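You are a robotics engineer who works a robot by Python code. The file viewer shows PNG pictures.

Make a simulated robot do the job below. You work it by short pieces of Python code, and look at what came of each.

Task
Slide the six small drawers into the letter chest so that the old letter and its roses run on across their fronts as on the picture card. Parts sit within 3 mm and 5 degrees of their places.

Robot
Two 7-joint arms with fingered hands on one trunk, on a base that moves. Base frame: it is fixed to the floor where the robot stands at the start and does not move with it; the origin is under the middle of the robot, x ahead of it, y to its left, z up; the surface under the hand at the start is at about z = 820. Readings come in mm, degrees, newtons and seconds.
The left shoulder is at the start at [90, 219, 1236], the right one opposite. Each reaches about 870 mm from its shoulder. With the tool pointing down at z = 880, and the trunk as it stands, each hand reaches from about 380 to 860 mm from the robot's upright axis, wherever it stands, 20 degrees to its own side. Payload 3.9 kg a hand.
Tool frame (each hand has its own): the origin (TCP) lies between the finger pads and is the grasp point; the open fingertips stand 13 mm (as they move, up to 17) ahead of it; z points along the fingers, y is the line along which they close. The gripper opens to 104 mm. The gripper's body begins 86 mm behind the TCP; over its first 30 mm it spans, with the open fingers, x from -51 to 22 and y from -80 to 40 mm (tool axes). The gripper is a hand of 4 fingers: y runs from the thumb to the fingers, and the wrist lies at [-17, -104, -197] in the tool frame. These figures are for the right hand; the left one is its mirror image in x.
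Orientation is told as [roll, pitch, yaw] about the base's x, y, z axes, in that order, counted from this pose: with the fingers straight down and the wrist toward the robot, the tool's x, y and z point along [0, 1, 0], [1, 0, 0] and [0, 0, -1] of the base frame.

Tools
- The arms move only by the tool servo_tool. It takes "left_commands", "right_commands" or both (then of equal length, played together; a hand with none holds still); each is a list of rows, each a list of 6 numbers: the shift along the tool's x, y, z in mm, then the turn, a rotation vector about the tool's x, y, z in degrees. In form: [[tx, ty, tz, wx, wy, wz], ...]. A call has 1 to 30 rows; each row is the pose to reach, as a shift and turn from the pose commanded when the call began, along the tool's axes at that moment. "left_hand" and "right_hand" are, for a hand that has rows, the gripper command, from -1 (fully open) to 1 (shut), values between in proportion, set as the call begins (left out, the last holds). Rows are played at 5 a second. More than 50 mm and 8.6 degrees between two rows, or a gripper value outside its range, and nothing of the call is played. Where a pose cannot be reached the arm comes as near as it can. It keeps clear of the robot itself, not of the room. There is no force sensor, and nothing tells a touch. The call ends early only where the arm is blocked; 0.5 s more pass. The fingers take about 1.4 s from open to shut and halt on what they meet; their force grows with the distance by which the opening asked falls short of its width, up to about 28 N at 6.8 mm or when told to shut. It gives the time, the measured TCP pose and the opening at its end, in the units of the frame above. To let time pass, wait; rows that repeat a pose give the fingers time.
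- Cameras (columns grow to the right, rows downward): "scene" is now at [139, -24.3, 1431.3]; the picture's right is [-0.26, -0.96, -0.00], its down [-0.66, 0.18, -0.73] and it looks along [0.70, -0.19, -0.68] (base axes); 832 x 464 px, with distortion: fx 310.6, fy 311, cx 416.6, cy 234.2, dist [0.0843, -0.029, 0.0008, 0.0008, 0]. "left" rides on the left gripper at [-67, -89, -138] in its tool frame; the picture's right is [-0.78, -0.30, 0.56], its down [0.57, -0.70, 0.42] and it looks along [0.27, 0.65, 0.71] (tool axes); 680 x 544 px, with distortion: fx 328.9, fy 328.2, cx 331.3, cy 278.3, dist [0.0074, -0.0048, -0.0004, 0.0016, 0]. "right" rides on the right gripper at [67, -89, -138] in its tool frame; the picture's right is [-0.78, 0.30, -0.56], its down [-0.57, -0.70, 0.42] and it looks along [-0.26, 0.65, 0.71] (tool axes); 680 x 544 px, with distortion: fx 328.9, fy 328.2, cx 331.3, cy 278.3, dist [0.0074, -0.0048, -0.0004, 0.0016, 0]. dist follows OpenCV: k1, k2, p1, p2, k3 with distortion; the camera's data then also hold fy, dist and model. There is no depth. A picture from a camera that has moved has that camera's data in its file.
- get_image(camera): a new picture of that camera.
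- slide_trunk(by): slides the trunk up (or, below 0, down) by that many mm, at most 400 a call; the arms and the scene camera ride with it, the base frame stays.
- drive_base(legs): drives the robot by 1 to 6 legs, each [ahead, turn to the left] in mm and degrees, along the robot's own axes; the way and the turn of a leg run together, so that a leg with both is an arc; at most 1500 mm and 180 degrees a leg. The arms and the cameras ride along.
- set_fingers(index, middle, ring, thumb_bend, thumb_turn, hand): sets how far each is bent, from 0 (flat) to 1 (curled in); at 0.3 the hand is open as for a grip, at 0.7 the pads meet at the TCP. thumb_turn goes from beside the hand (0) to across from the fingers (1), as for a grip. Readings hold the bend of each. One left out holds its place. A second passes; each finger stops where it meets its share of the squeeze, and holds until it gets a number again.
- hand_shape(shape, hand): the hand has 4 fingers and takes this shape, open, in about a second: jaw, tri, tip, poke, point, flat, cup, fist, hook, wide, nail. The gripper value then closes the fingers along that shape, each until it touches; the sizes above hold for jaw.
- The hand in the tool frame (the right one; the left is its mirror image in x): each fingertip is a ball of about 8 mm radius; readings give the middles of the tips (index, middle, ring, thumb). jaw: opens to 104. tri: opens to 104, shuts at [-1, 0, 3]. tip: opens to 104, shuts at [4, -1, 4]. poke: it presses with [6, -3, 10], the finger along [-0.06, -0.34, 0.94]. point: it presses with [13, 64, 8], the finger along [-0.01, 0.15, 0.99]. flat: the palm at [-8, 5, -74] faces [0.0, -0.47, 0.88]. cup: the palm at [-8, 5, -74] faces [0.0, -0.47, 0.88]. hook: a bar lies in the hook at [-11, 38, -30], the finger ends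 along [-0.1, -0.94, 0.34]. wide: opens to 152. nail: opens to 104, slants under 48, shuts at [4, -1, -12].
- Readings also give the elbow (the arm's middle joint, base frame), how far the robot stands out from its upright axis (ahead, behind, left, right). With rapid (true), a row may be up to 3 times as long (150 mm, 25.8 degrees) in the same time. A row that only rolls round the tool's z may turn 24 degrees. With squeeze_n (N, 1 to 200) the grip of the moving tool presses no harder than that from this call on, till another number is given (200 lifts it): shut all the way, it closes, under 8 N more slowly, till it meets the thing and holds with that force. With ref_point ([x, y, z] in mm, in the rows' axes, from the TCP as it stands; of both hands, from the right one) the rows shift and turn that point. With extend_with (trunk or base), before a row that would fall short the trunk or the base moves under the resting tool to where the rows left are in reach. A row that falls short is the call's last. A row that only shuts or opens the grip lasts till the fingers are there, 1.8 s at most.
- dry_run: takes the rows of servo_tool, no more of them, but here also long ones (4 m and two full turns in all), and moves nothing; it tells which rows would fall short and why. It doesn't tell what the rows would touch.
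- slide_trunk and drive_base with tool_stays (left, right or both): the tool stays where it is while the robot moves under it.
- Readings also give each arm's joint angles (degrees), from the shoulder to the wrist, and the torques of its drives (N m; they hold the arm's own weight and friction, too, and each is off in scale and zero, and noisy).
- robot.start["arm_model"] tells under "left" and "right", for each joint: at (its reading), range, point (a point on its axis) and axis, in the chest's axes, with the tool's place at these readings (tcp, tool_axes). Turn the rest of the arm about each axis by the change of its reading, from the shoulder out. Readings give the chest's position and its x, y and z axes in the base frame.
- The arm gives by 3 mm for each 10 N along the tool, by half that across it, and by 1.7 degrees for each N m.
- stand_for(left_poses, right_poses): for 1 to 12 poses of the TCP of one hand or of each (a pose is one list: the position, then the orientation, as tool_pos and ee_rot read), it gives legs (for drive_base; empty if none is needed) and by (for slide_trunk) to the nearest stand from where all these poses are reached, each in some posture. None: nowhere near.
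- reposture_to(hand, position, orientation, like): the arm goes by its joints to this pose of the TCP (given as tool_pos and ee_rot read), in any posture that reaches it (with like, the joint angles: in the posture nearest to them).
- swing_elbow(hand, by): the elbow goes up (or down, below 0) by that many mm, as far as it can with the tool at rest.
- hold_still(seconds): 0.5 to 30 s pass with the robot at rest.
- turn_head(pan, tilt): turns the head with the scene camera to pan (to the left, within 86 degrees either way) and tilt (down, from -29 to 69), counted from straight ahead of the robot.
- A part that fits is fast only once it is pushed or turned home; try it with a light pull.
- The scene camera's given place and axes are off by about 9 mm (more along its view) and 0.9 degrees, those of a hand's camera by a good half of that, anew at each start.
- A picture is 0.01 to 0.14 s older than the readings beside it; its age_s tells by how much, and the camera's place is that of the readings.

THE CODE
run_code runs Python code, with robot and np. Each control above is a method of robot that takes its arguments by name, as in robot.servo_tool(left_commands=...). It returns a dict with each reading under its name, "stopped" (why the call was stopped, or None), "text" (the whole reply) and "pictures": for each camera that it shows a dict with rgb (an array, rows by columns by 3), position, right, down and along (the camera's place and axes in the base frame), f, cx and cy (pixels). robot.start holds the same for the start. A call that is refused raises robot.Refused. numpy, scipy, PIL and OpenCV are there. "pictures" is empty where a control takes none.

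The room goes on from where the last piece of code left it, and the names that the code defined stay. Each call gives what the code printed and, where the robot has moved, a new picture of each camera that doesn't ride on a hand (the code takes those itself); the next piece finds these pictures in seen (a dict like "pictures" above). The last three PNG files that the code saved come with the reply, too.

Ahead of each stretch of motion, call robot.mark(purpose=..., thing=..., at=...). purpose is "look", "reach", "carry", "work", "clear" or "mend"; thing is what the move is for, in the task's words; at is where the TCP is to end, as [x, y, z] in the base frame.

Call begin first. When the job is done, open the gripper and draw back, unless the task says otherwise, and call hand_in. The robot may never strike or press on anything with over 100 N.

Request:
begin()

```text
The code runs in /workdir/runs/start0.
time: 0.0
left_tool_pos: [505.2, 61.4, 1240.6]
left_ee_rot: [0.0, 0.0, 0.0]
left_finger_gap: 103.7
left_shape: jaw
left_bend: [0.3, 0.3, 0.3, 0.3, 0.98]
left_fingertips: [[-12.4, 59.7, 2.6], [10.6, 59.7, 3.9], [35.1, 59.4, 0.4], [0.1, -59.7, 0.6]]
left_joint angles: [74.0, 47.1, -34.8, 124.8, 64.3, -115.2, 74.7]
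left_joint torques: [18.55, 2.07, 7.93, -0.47, -0.81, 0.18, 0.1]
left_elbow: [348.3, 357.0, 1230.6]
right_tool_pos: [424.7, -432.3, 1178.9]
right_ee_rot: [0.0, 0.0, 0.0]
right_finger_gap: 103.8
right_shape: jaw
right_bend: [0.3, 0.3, 0.3, 0.3, 0.98]
right_fingertips: [[12.4, 59.0, 2.1], [-10.7, 60.2, 4.0], [-34.7, 58.9, -0.2], [0.2, -60.2, 1.2]]
right_joint angles: [-3.1, 65.7, 42.1, 130.8, 76.1, -101.4, 22.7]
right_joint torques: [6.39, 11.67, 6.35, 0.94, -0.66, 0.68, 0.1]
right_elbow: [82.5, -495.3, 1117.7]
trunk travel left (down, up): [-675.0, 265.0]
robot x, y, heading: [-5.5, 1.8, 0.0]
stands out: [582.0, 235.0, 432.0, 568.0]
chest position: [0.7, 0.3, 1222.9]
chest axes: [[1.0, 0.0, -0.0002], [0.0, 1.0, 0.0001], [0.0002, -0.0001, 1.0]]
head pan, tilt: [-15.3, 43.2]
at 0 s; pictures: scene
```

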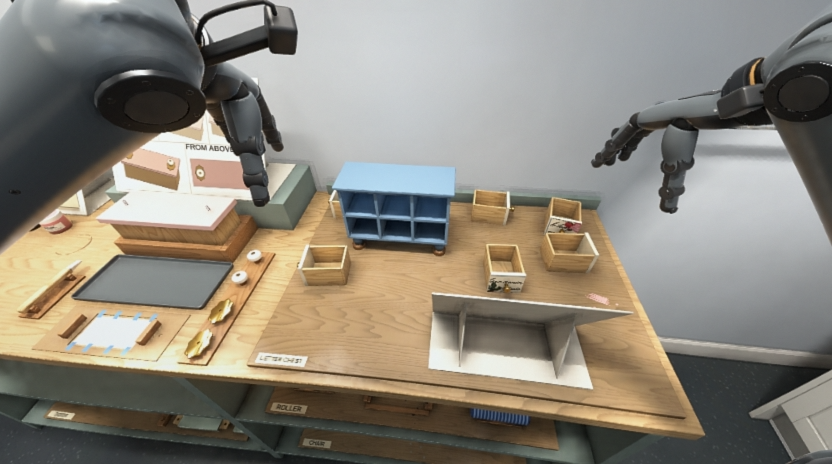

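```python
import numpy as np, cv2, json
from PIL import Image
print(robot.start.keys())
for k,v in robot.start.items():
    if k not in ('pictures','text'): print(k, v)
P={}
for c in ['scene','left','right']:
    r=robot.get_image(camera=c)
    P[c]=r['pictures'][c]
    print(c,{k:v for k,v in P[c].items() if k!='rgb'})
Image.fromarray(P['scene']['rgb']).crop((230,130,730,440)).resize((2000,1240),Image.LANCZOS).save('a.png')
Image.fromarray(P['left']['rgb']).resize((1360,1088),Image.LANCZOS).save('b.png')
Image.fromarray(P['right']['rgb']).resize((1360,1088),Image.LANCZOS).save('c.png')
```

```text
dict_keys(['stopped', 'text', 'time', 'left_tool_pos', 'left_ee_rot', 'left_finger_gap', 'left_shape', 'left_bend', 'left_fingertips', 'left_joint angles', 'left_joint torques', 'left_elbow', 'right_tool_pos', 'right_ee_rot', 'right_finger_gap', 'right_shape', 'right_bend', 'right_fingertips', 'right_joint angles', 'right_joint torques', 'right_elbow', 'trunk travel left (down, up)', 'robot x, y, heading', 'stands out', 'chest position', 'chest axes', 'head pan, tilt', 'pictures', 'arm_model'])
stopped None
time 0.0
left_tool_pos [505.2, 61.4, 1240.6]
left_ee_rot [0.0, 0.0, 0.0]
left_finger_gap 103.7
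left_shape jaw
left_bend [0.3, 0.3, 0.3, 0.3, 0.98]
left_fingertips [[-12.4, 59.7, 2.6], [10.6, 59.7, 3.9], [35.1, 59.4, 0.4], [0.1, -59.7, 0.6]]
left_joint angles [74.0, 47.1, -34.8, 124.8, 64.3, -115.2, 74.7]
left_joint torques [18.55, 2.07, 7.93, -0.47, -0.81, 0.18, 0.1]
left_elbow [348.3, 357.0, 1230.6]
right_tool_pos [424.7, -432.3, 1178.9]
right_ee_rot [0.0, 0.0, 0.0]
right_finger_gap 103.8
right_shape jaw
right_bend [0.3, 0.3, 0.3, 0.3, 0.98]
right_fingertips [[12.4, 59.0, 2.1], [-10.7, 60.2, 4.0], [-34.7, 58.9, -0.2], [0.2, -60.2, 1.2]]
right_joint angles [-3.1, 65.7, 42.1, 130.8, 76.1, -101.4, 22.7]
right_joint torques [6.39, 11.67, 6.35, 0.94, -0.66, 0.68, 0.1]
right_elbow [82.5, -495.3, 1117.7]
trunk travel left (down, up) [-675.0, 265.0]
robot x, y, heading [-5.5, 1.8, 0.0]
stands out [582.0, 235.0, 432.0, 568.0]
chest position [0.7, 0.3, 1222.9]
chest axes [[1.0, 0.0, -0.0002], [0.0, 1.0, 0.0001], [0.0002, -0.0001, 1.0]]
head pan, tilt [-15.3, 43.2]
arm_model {'left': {'at': [74.04, 47.13, -34.82, 124.8, 64.27, -115.17, 74.7], 'range': [[-66.0, 170.0], [-23.0, 147.0], [-147.0, 147.0], [2.0, 144.0], [-164.0, 164.0], [-115.0, 115.0], [-172.0, 172.0]], 'point': [[69.8, 153.7, 0.1], [89.6, 218.8, 14.3], [161.8, 266.3, 7.3], [345.4, 356.7, 7.0], [367.1, 263.3, 66.8], [399.4, 77.2, 214.6], [432.5, 77.2, 170.7]], 'axis': [[0.0, -0.9554, -0.2954], [0.2749, -0.284, 0.9186], [-0.8331, -0.5473, 0.0801], [0.2371, -0.4842, -0.8422], [0.0652, 0.8729, -0.4835], [-0.7703, -0.264, -0.5805], [-0.6019, 0.0001, 0.7986]], 'slides': [False, False, False, False, False, False, False], 'tcp': [503.9, 60.4, 18.1], 'tool_axes': [[0.0, 1.0, -0.0001], [1.0, 0.0, 0.0001], [0.0001, -0.0001, -1.0]]}, 'right': {'at': [-3.05, 65.68, 42.09, 130.84, 76.11, -101.36, 22.67], 'range': [[-66.0, 170.0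], [-23.0, 147.0], [-147.0, 147.0], [2.0, 144.0], [-164.0, 164.0], [-115.0, 115.0], [-172.0, 172.0]], 'point': [[69.8, -153.4, 0.1], [68.7, -222.9, 0.1], [65.7, -301.9, -35.5], [81.4, -494.9, -101.6], [161.4, -479.8, -23.2], [320.3, -449.0, 153.8], [353.4, -449.0, 109.9]], 'axis': [[0.0, -0.9553, 0.2956], [-0.9986, 0.0157, 0.0507], [-0.0352, -0.9111, -0.4108], [-0.6399, -0.2952, 0.7095], [0.6038, 0.3781, 0.7018], [0.3079, -0.9226, 0.2322], [0.6019, -0.0001, -0.7986]], 'slides': [False, False, False, False, False, False, False], 'tcp': [424.8, -432.2, -42.8], 'tool_axes': [[-0.0001, 1.0, -0.0002], [1.0, 0.0001, 0.0001], [0.0001, -0.0002, -1.0]]}}
scene {'position': array([ 139. ,  -24.3, 1431.3]), 'right': array([-2.634e-01, -9.647e-01, -1.000e-04]), 'down': array([-0.66  ,  0.1802, -0.7294]), 'along': array([ 0.7036, -0.1921, -0.6841]), 'f': 310.6, 'cx': 416.6, 'cy': 234.2, 'fy': 311.0, 'dist': array([ 0.0843, -0.029 ,  0.0008,  0.0008,  0.    ]), 'model': 'radial', 'age_s': 0.113}
left {'position': array([ 415.3,   -6.9, 1378.3]), 'right': array([-0.2955, -0.7761, -0.5571]), 'down': array([-0.7011,  0.5724, -0.4253]), 'along': array([ 0.649 ,  0.2649, -0.7132]), 'f': 328.9, 'cx': 331.3, 'cy': 278.3, 'fy': 328.2, 'dist': array([ 0.0074, -0.0048, -0.0004,  0.0016,  0.    ]), 'model': 'radial', 'age_s': 0.112}
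right {'position': array([ 336.7, -364.8, 1315.7]), 'right': array([ 0.2972, -0.7752,  0.5574]), 'down': array([-0.7015, -0.5734, -0.4233]), 'along': array([ 0.6477, -0.2652, -0.7142]), 'f': 328.9, 'cx': 331.3, 'cy': 278.3, 'fy': 328.2, 'dist': array([ 0.0074, -0.0048, -0.0004,  0.0016,  0.    ]), 'model': 'radial', 'age_s': 0.131}
at 0 s; pictures: a.png, b.png, c.png
```

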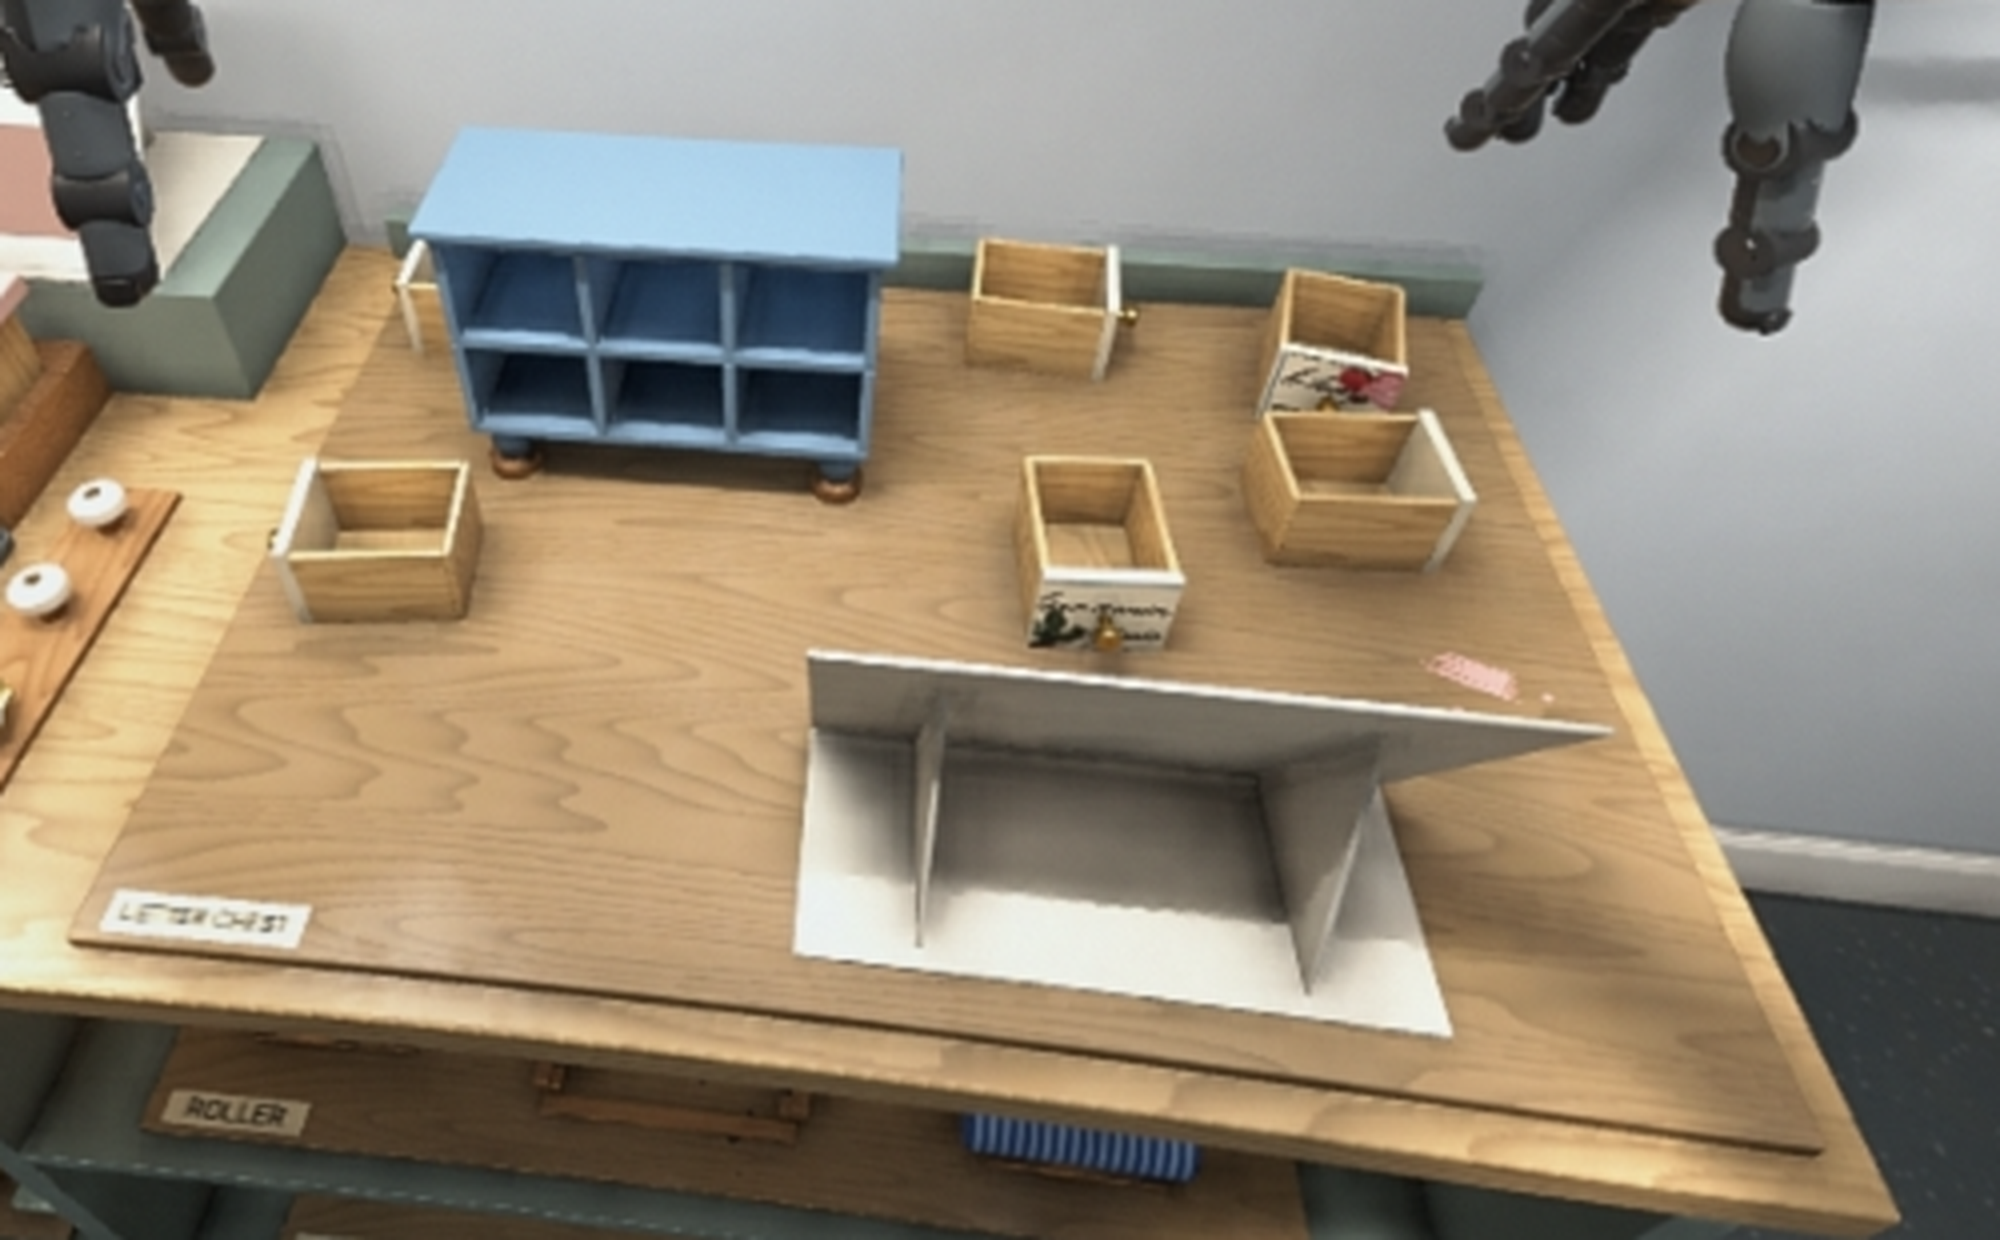

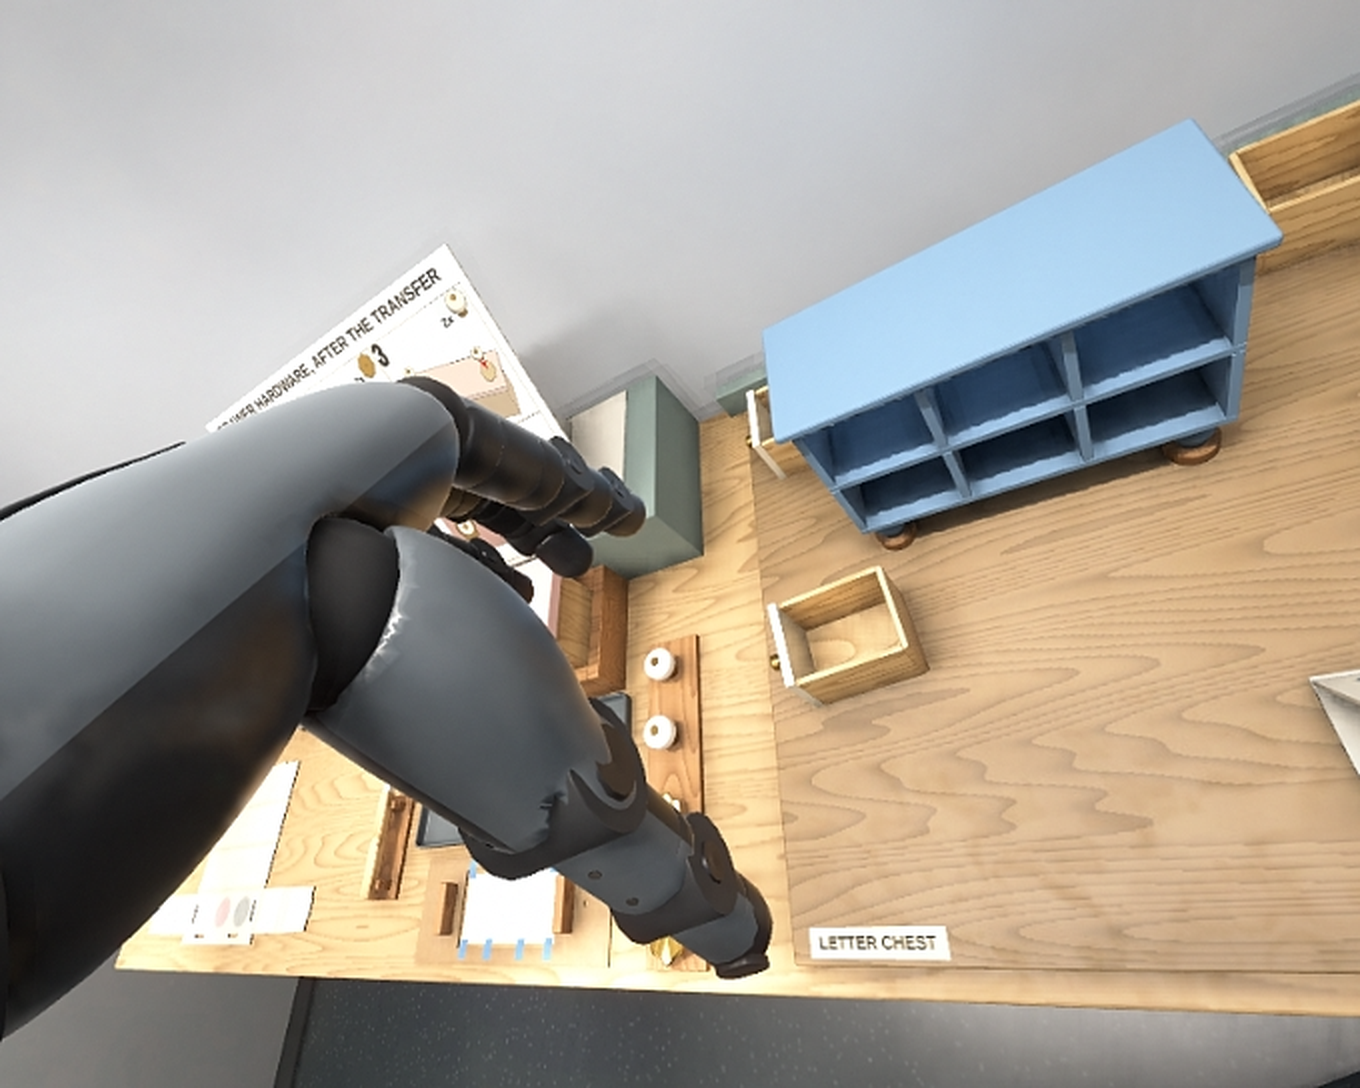

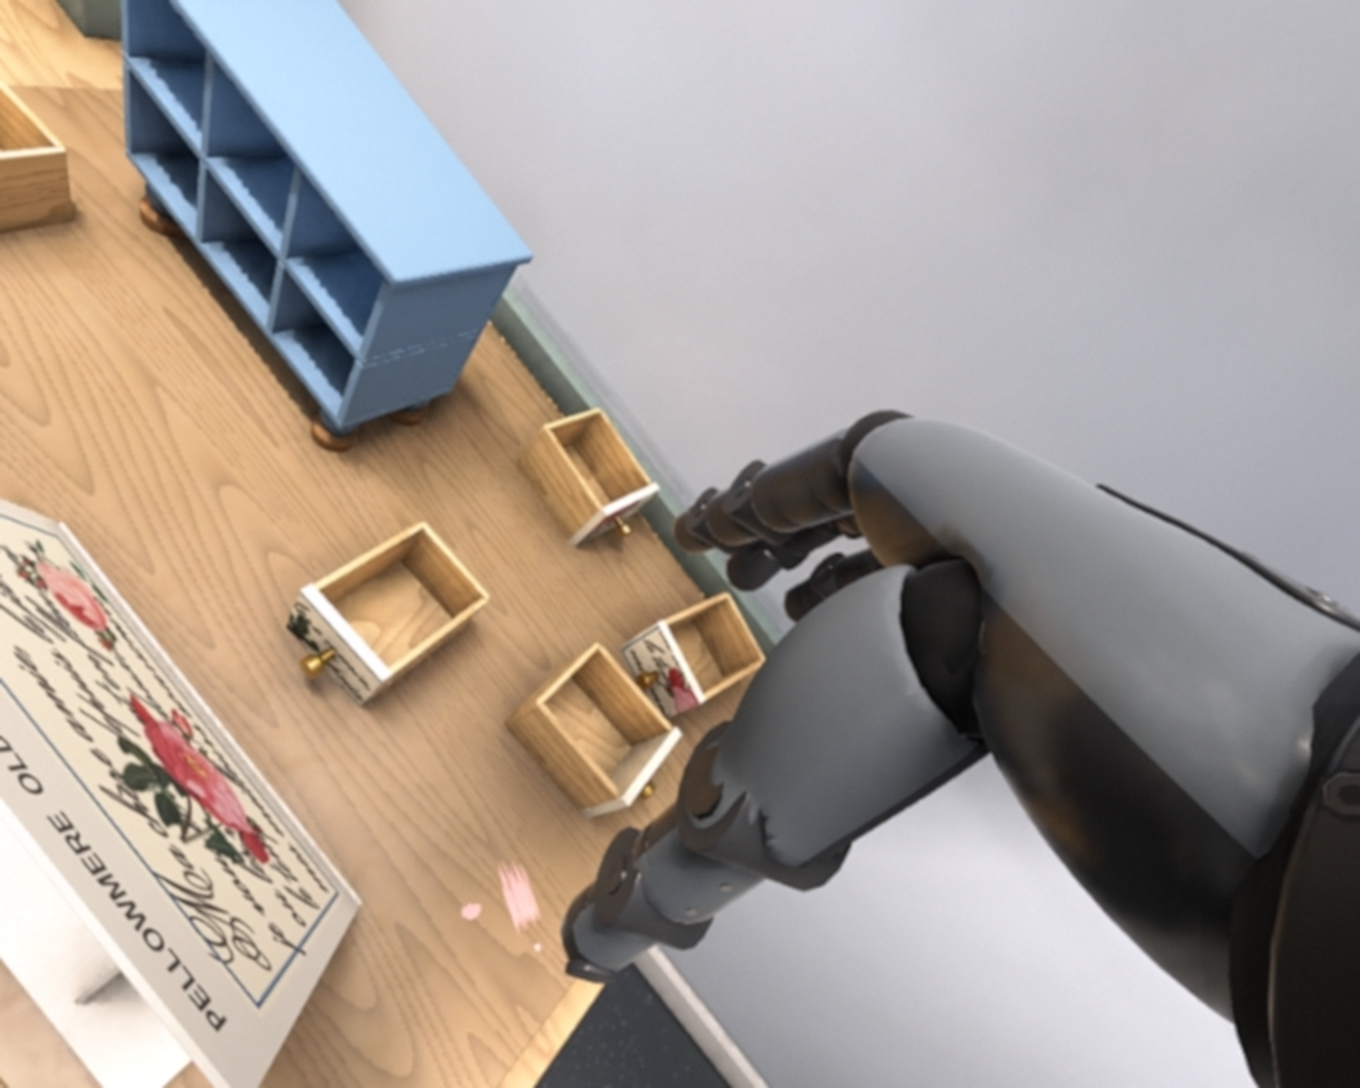

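```python
from scipy.spatial.transform import Rotation as Rot
from scipy.optimize import least_squares
from PIL import ImageDraw
def Kmat(c): return np.array([[c['f'],0,c['cx']],[0,c['fy'],c['cy']],[0,0,1.]])
def Rwc(c):
    R=np.array([c['right'],c['down'],c['along']],float)
    u,s,vt=np.linalg.svd(R); return u@vt
def proj(c,X):
    X=np.atleast_2d(np.array(X,float))
    Y=(X-c['position'])@Rwc(c).T
    x=Y[:,0]/Y[:,2]; y=Y[:,1]/Y[:,2]
    k1,k2,p1,p2,k3=c['dist']
    r2=x*x+y*y; d=1+k1*r2+k2*r2*r2+k3*r2**3
    xd=x*d+2*p1*x*y+p2*(r2+2*x*x); yd=y*d+p1*(r2+2*y*y)+2*p2*x*y
    return np.stack([c['f']*xd+c['cx'],c['fy']*yd+c['cy']],1)
def ray(c,uv):
    p=cv2.undistortPointsIter(np.array(uv,float).reshape(-1,1,2),Kmat(c),np.array(c['dist'],float),None,None,(cv2.TERM_CRITERIA_COUNT|cv2.TERM_CRITERIA_EPS,50,1e-9)).reshape(-1,2)
    d=np.c_[p,np.ones(len(p))]@Rwc(c)
    return d/np.linalg.norm(d,axis=1)[:,None]
def onz(c,uv,z):
    d=ray(c,uv); t=(z-c['position'][2])/d[:,2]
    return c['position']+d*t[:,None]
def tri(obs):
    A=np.zeros((3,3)); b=np.zeros(3)
    for c,uv in obs:
        d=ray(c,uv)[0]; M=np.eye(3)-np.outer(d,d); A+=M; b+=M@c['position']
    X=np.linalg.solve(A,b)
    return X,[np.round(proj(c,X)[0]-np.array(uv),1) for c,uv in obs]
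def zoom(c,box,s,name,pts=None,lines=None,grid=10):
    x0,y0,x1,y1=box
    rgb=c['rgb'] if isinstance(c,dict) else c
    M=np.array([[s,0,-x0*s],[0,s,-y0*s]],float)  # pixel centre u -> (u-x0)*s
    im=cv2.warpAffine(rgb,M,(int((x1-x0)*s),int((y1-y0)*s)),flags=cv2.INTER_CUBIC)
    im=Image.fromarray(im); d=ImageDraw.Draw(im)
    if grid:
        for x in range(int(np.ceil(x0/grid))*grid,x1,grid):
            d.line([((x-x0)*s,0),((x-x0)*s,8)],fill=(255,0,0)); d.text(((x-x0)*s+2,8),str(x),fill=(255,0,0))
        for y in range(int(np.ceil(y0/grid))*grid,y1,grid):
            d.line([(0,(y-y0)*s),(8,(y-y0)*s)],fill=(255,0,0)); d.text((10,(y-y0)*s-4),str(y),fill=(255,0,0))
    if lines is not None:
        for L in lines:
            d.line([((p[0]-x0)*s,(p[1]-y0)*s) for p in L],fill=(255,0,255),width=1)
    if pts is not None:
        for p in pts:
            u,v=(p[0]-x0)*s,(p[1]-y0)*s
            d.ellipse([u-3,v-3,u+3,v+3],outline=(0,255,0))
    if name: im.save(name)
    return im
np.set_printoptions(precision=2,suppress=True,linewidth=160)
P0=P
zoom(P['scene'],(290,150,470,300),8,'a.png')
zoom(P['left'],(360,40,680,370),4,'b.png')
zoom(P['right'],(0,0,300,250),5,'c.png')
```

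```text
at 0 s; pictures: a.png, b.png, c.png
```

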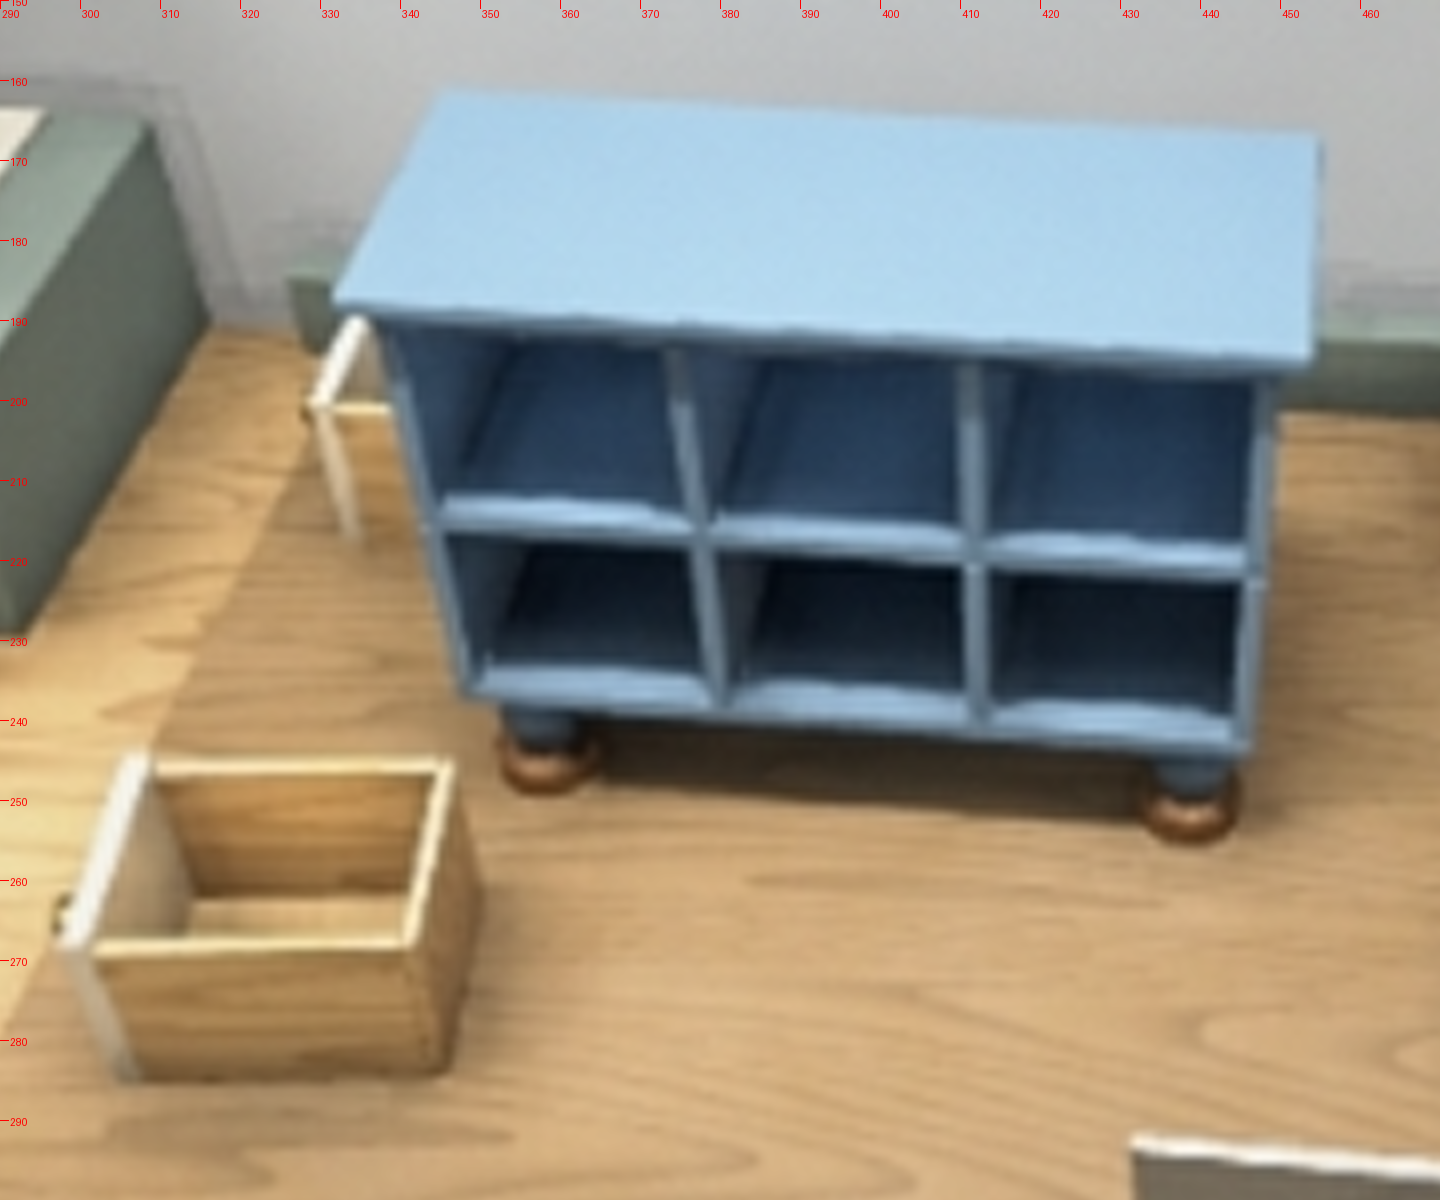

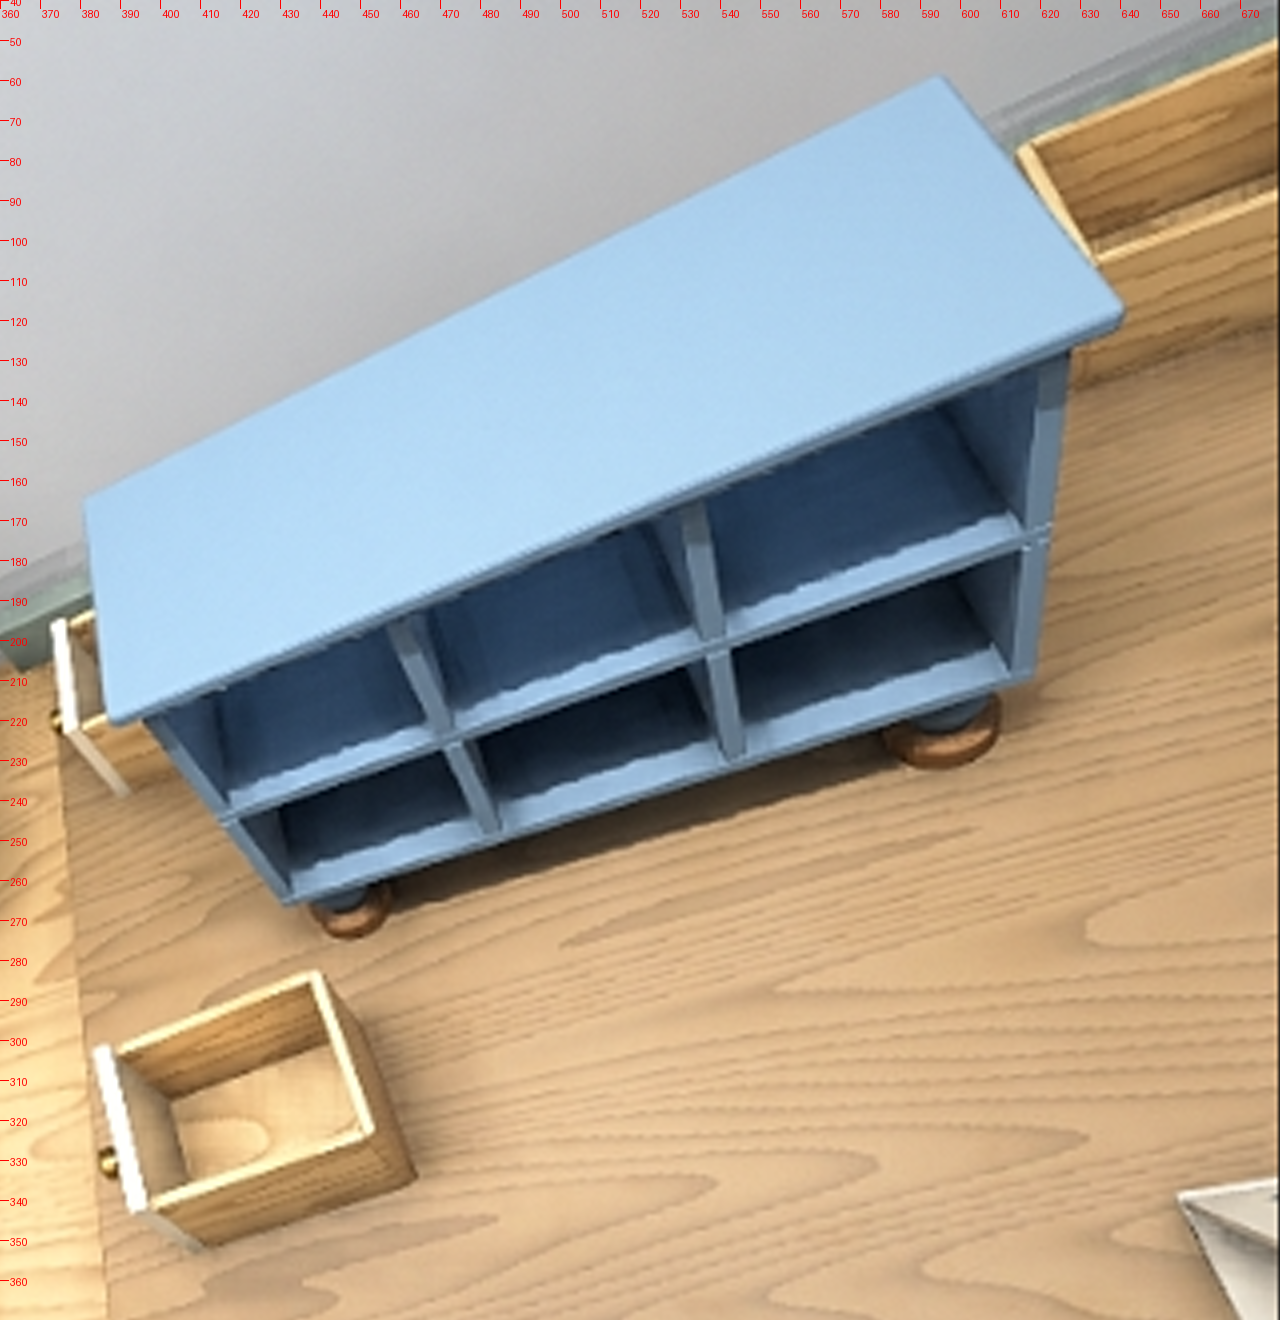

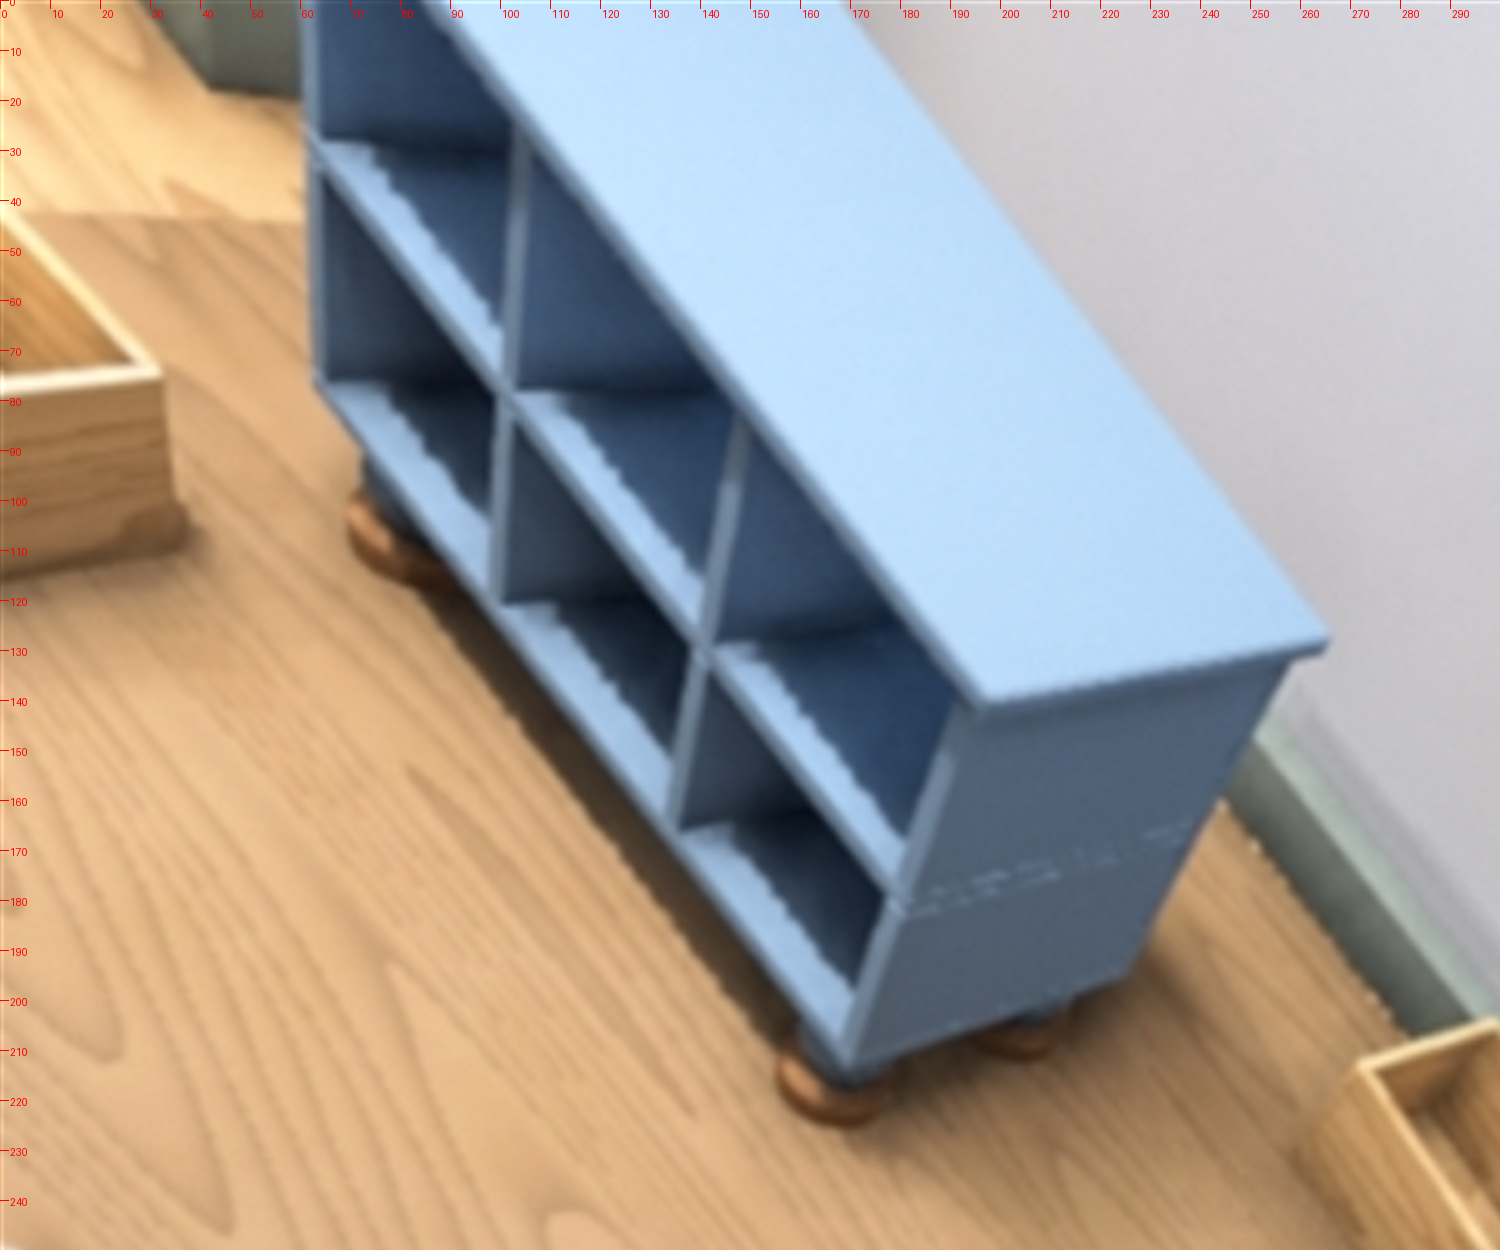

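```python
zoom(P['scene'],(420,175,650,400),7,'a.png')
zoom(P['right'],(130,190,400,420),6,'b.png')
zoom(P['right'],(0,230,220,544),4,'c.png')
S,L,R=P['scene'],P['left'],P['right']
def s(x,y): return (S,(290+x/8,150+y/8))
def l(x,y): return (L,(360+x/4,40+y/4))
def r(x,y): return (R,(x/5,y/5))
pts={'topFR':[s(1312,357),l(1124,310),r(985,703)],
'topBR':[s(1320,135),l(942,73),r(1331,635)],
'topFL':[s(333,298),l(107,718)],
'topBL':[s(445,90),l(83,500)],
'x1':[s(700,538),l(455,742),r(506,398)],
'x2':[s(973,560),l(717,648),r(703,655)],
'botR':[s(1248,755),l(1032,682),r(845,1072)],
'botL':[s(462,700),l(284,906),r(314,385)],
'dA_back_far':[s(452,760),l(319,970),r(162,372)],
}
for k,v in pts.items(): print(k,*tri(v))
```

```text
topFR [ 654.15 -253.4  1027.22] [array([1.5, 0.1]), array([-1.5,  6.1]), array([ 2.8, -3.7])]
topBR [ 761.45 -294.68 1028.17] [array([ 1.1, -0.2]), array([-1.1,  5.7]), array([ 2.2, -2.7])]
topFL [ 782.08    8.29 1008.45] [array([-0.4,  0.1]), array([ 0.5, -0.4])]
topBL [909.09 -36.18 999.18] [array([-0.3,  0.1]), array([ 0.4, -0.4])]
x1 [726.35 -86.03 939.1 ] [array([0.3, 0.7]), array([0.6, 1.8]), array([ 2.3, -2.4])]
x2 [ 696.79 -166.2   937.09] [array([0.9, 0.6]), array([0.1, 3.2]), array([ 2.6, -3. ])]
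botR [ 662.79 -248.75  862.  ] [array([1.1, 1.1]), array([-0. ,  2.1]), array([ 2.1, -3.3])]
botL [760.9   -2.88 859.76] [array([-0.9,  0.6]), array([2. , 1.1]), array([ 2.5, -2. ])]
dA_back_far [713.77   1.34 877.54] [array([-0.4,  0.9]), array([1.5, 0.8]), array([ 2.3, -2.3])]
at 0 s; pictures: a.png, b.png, c.png
```

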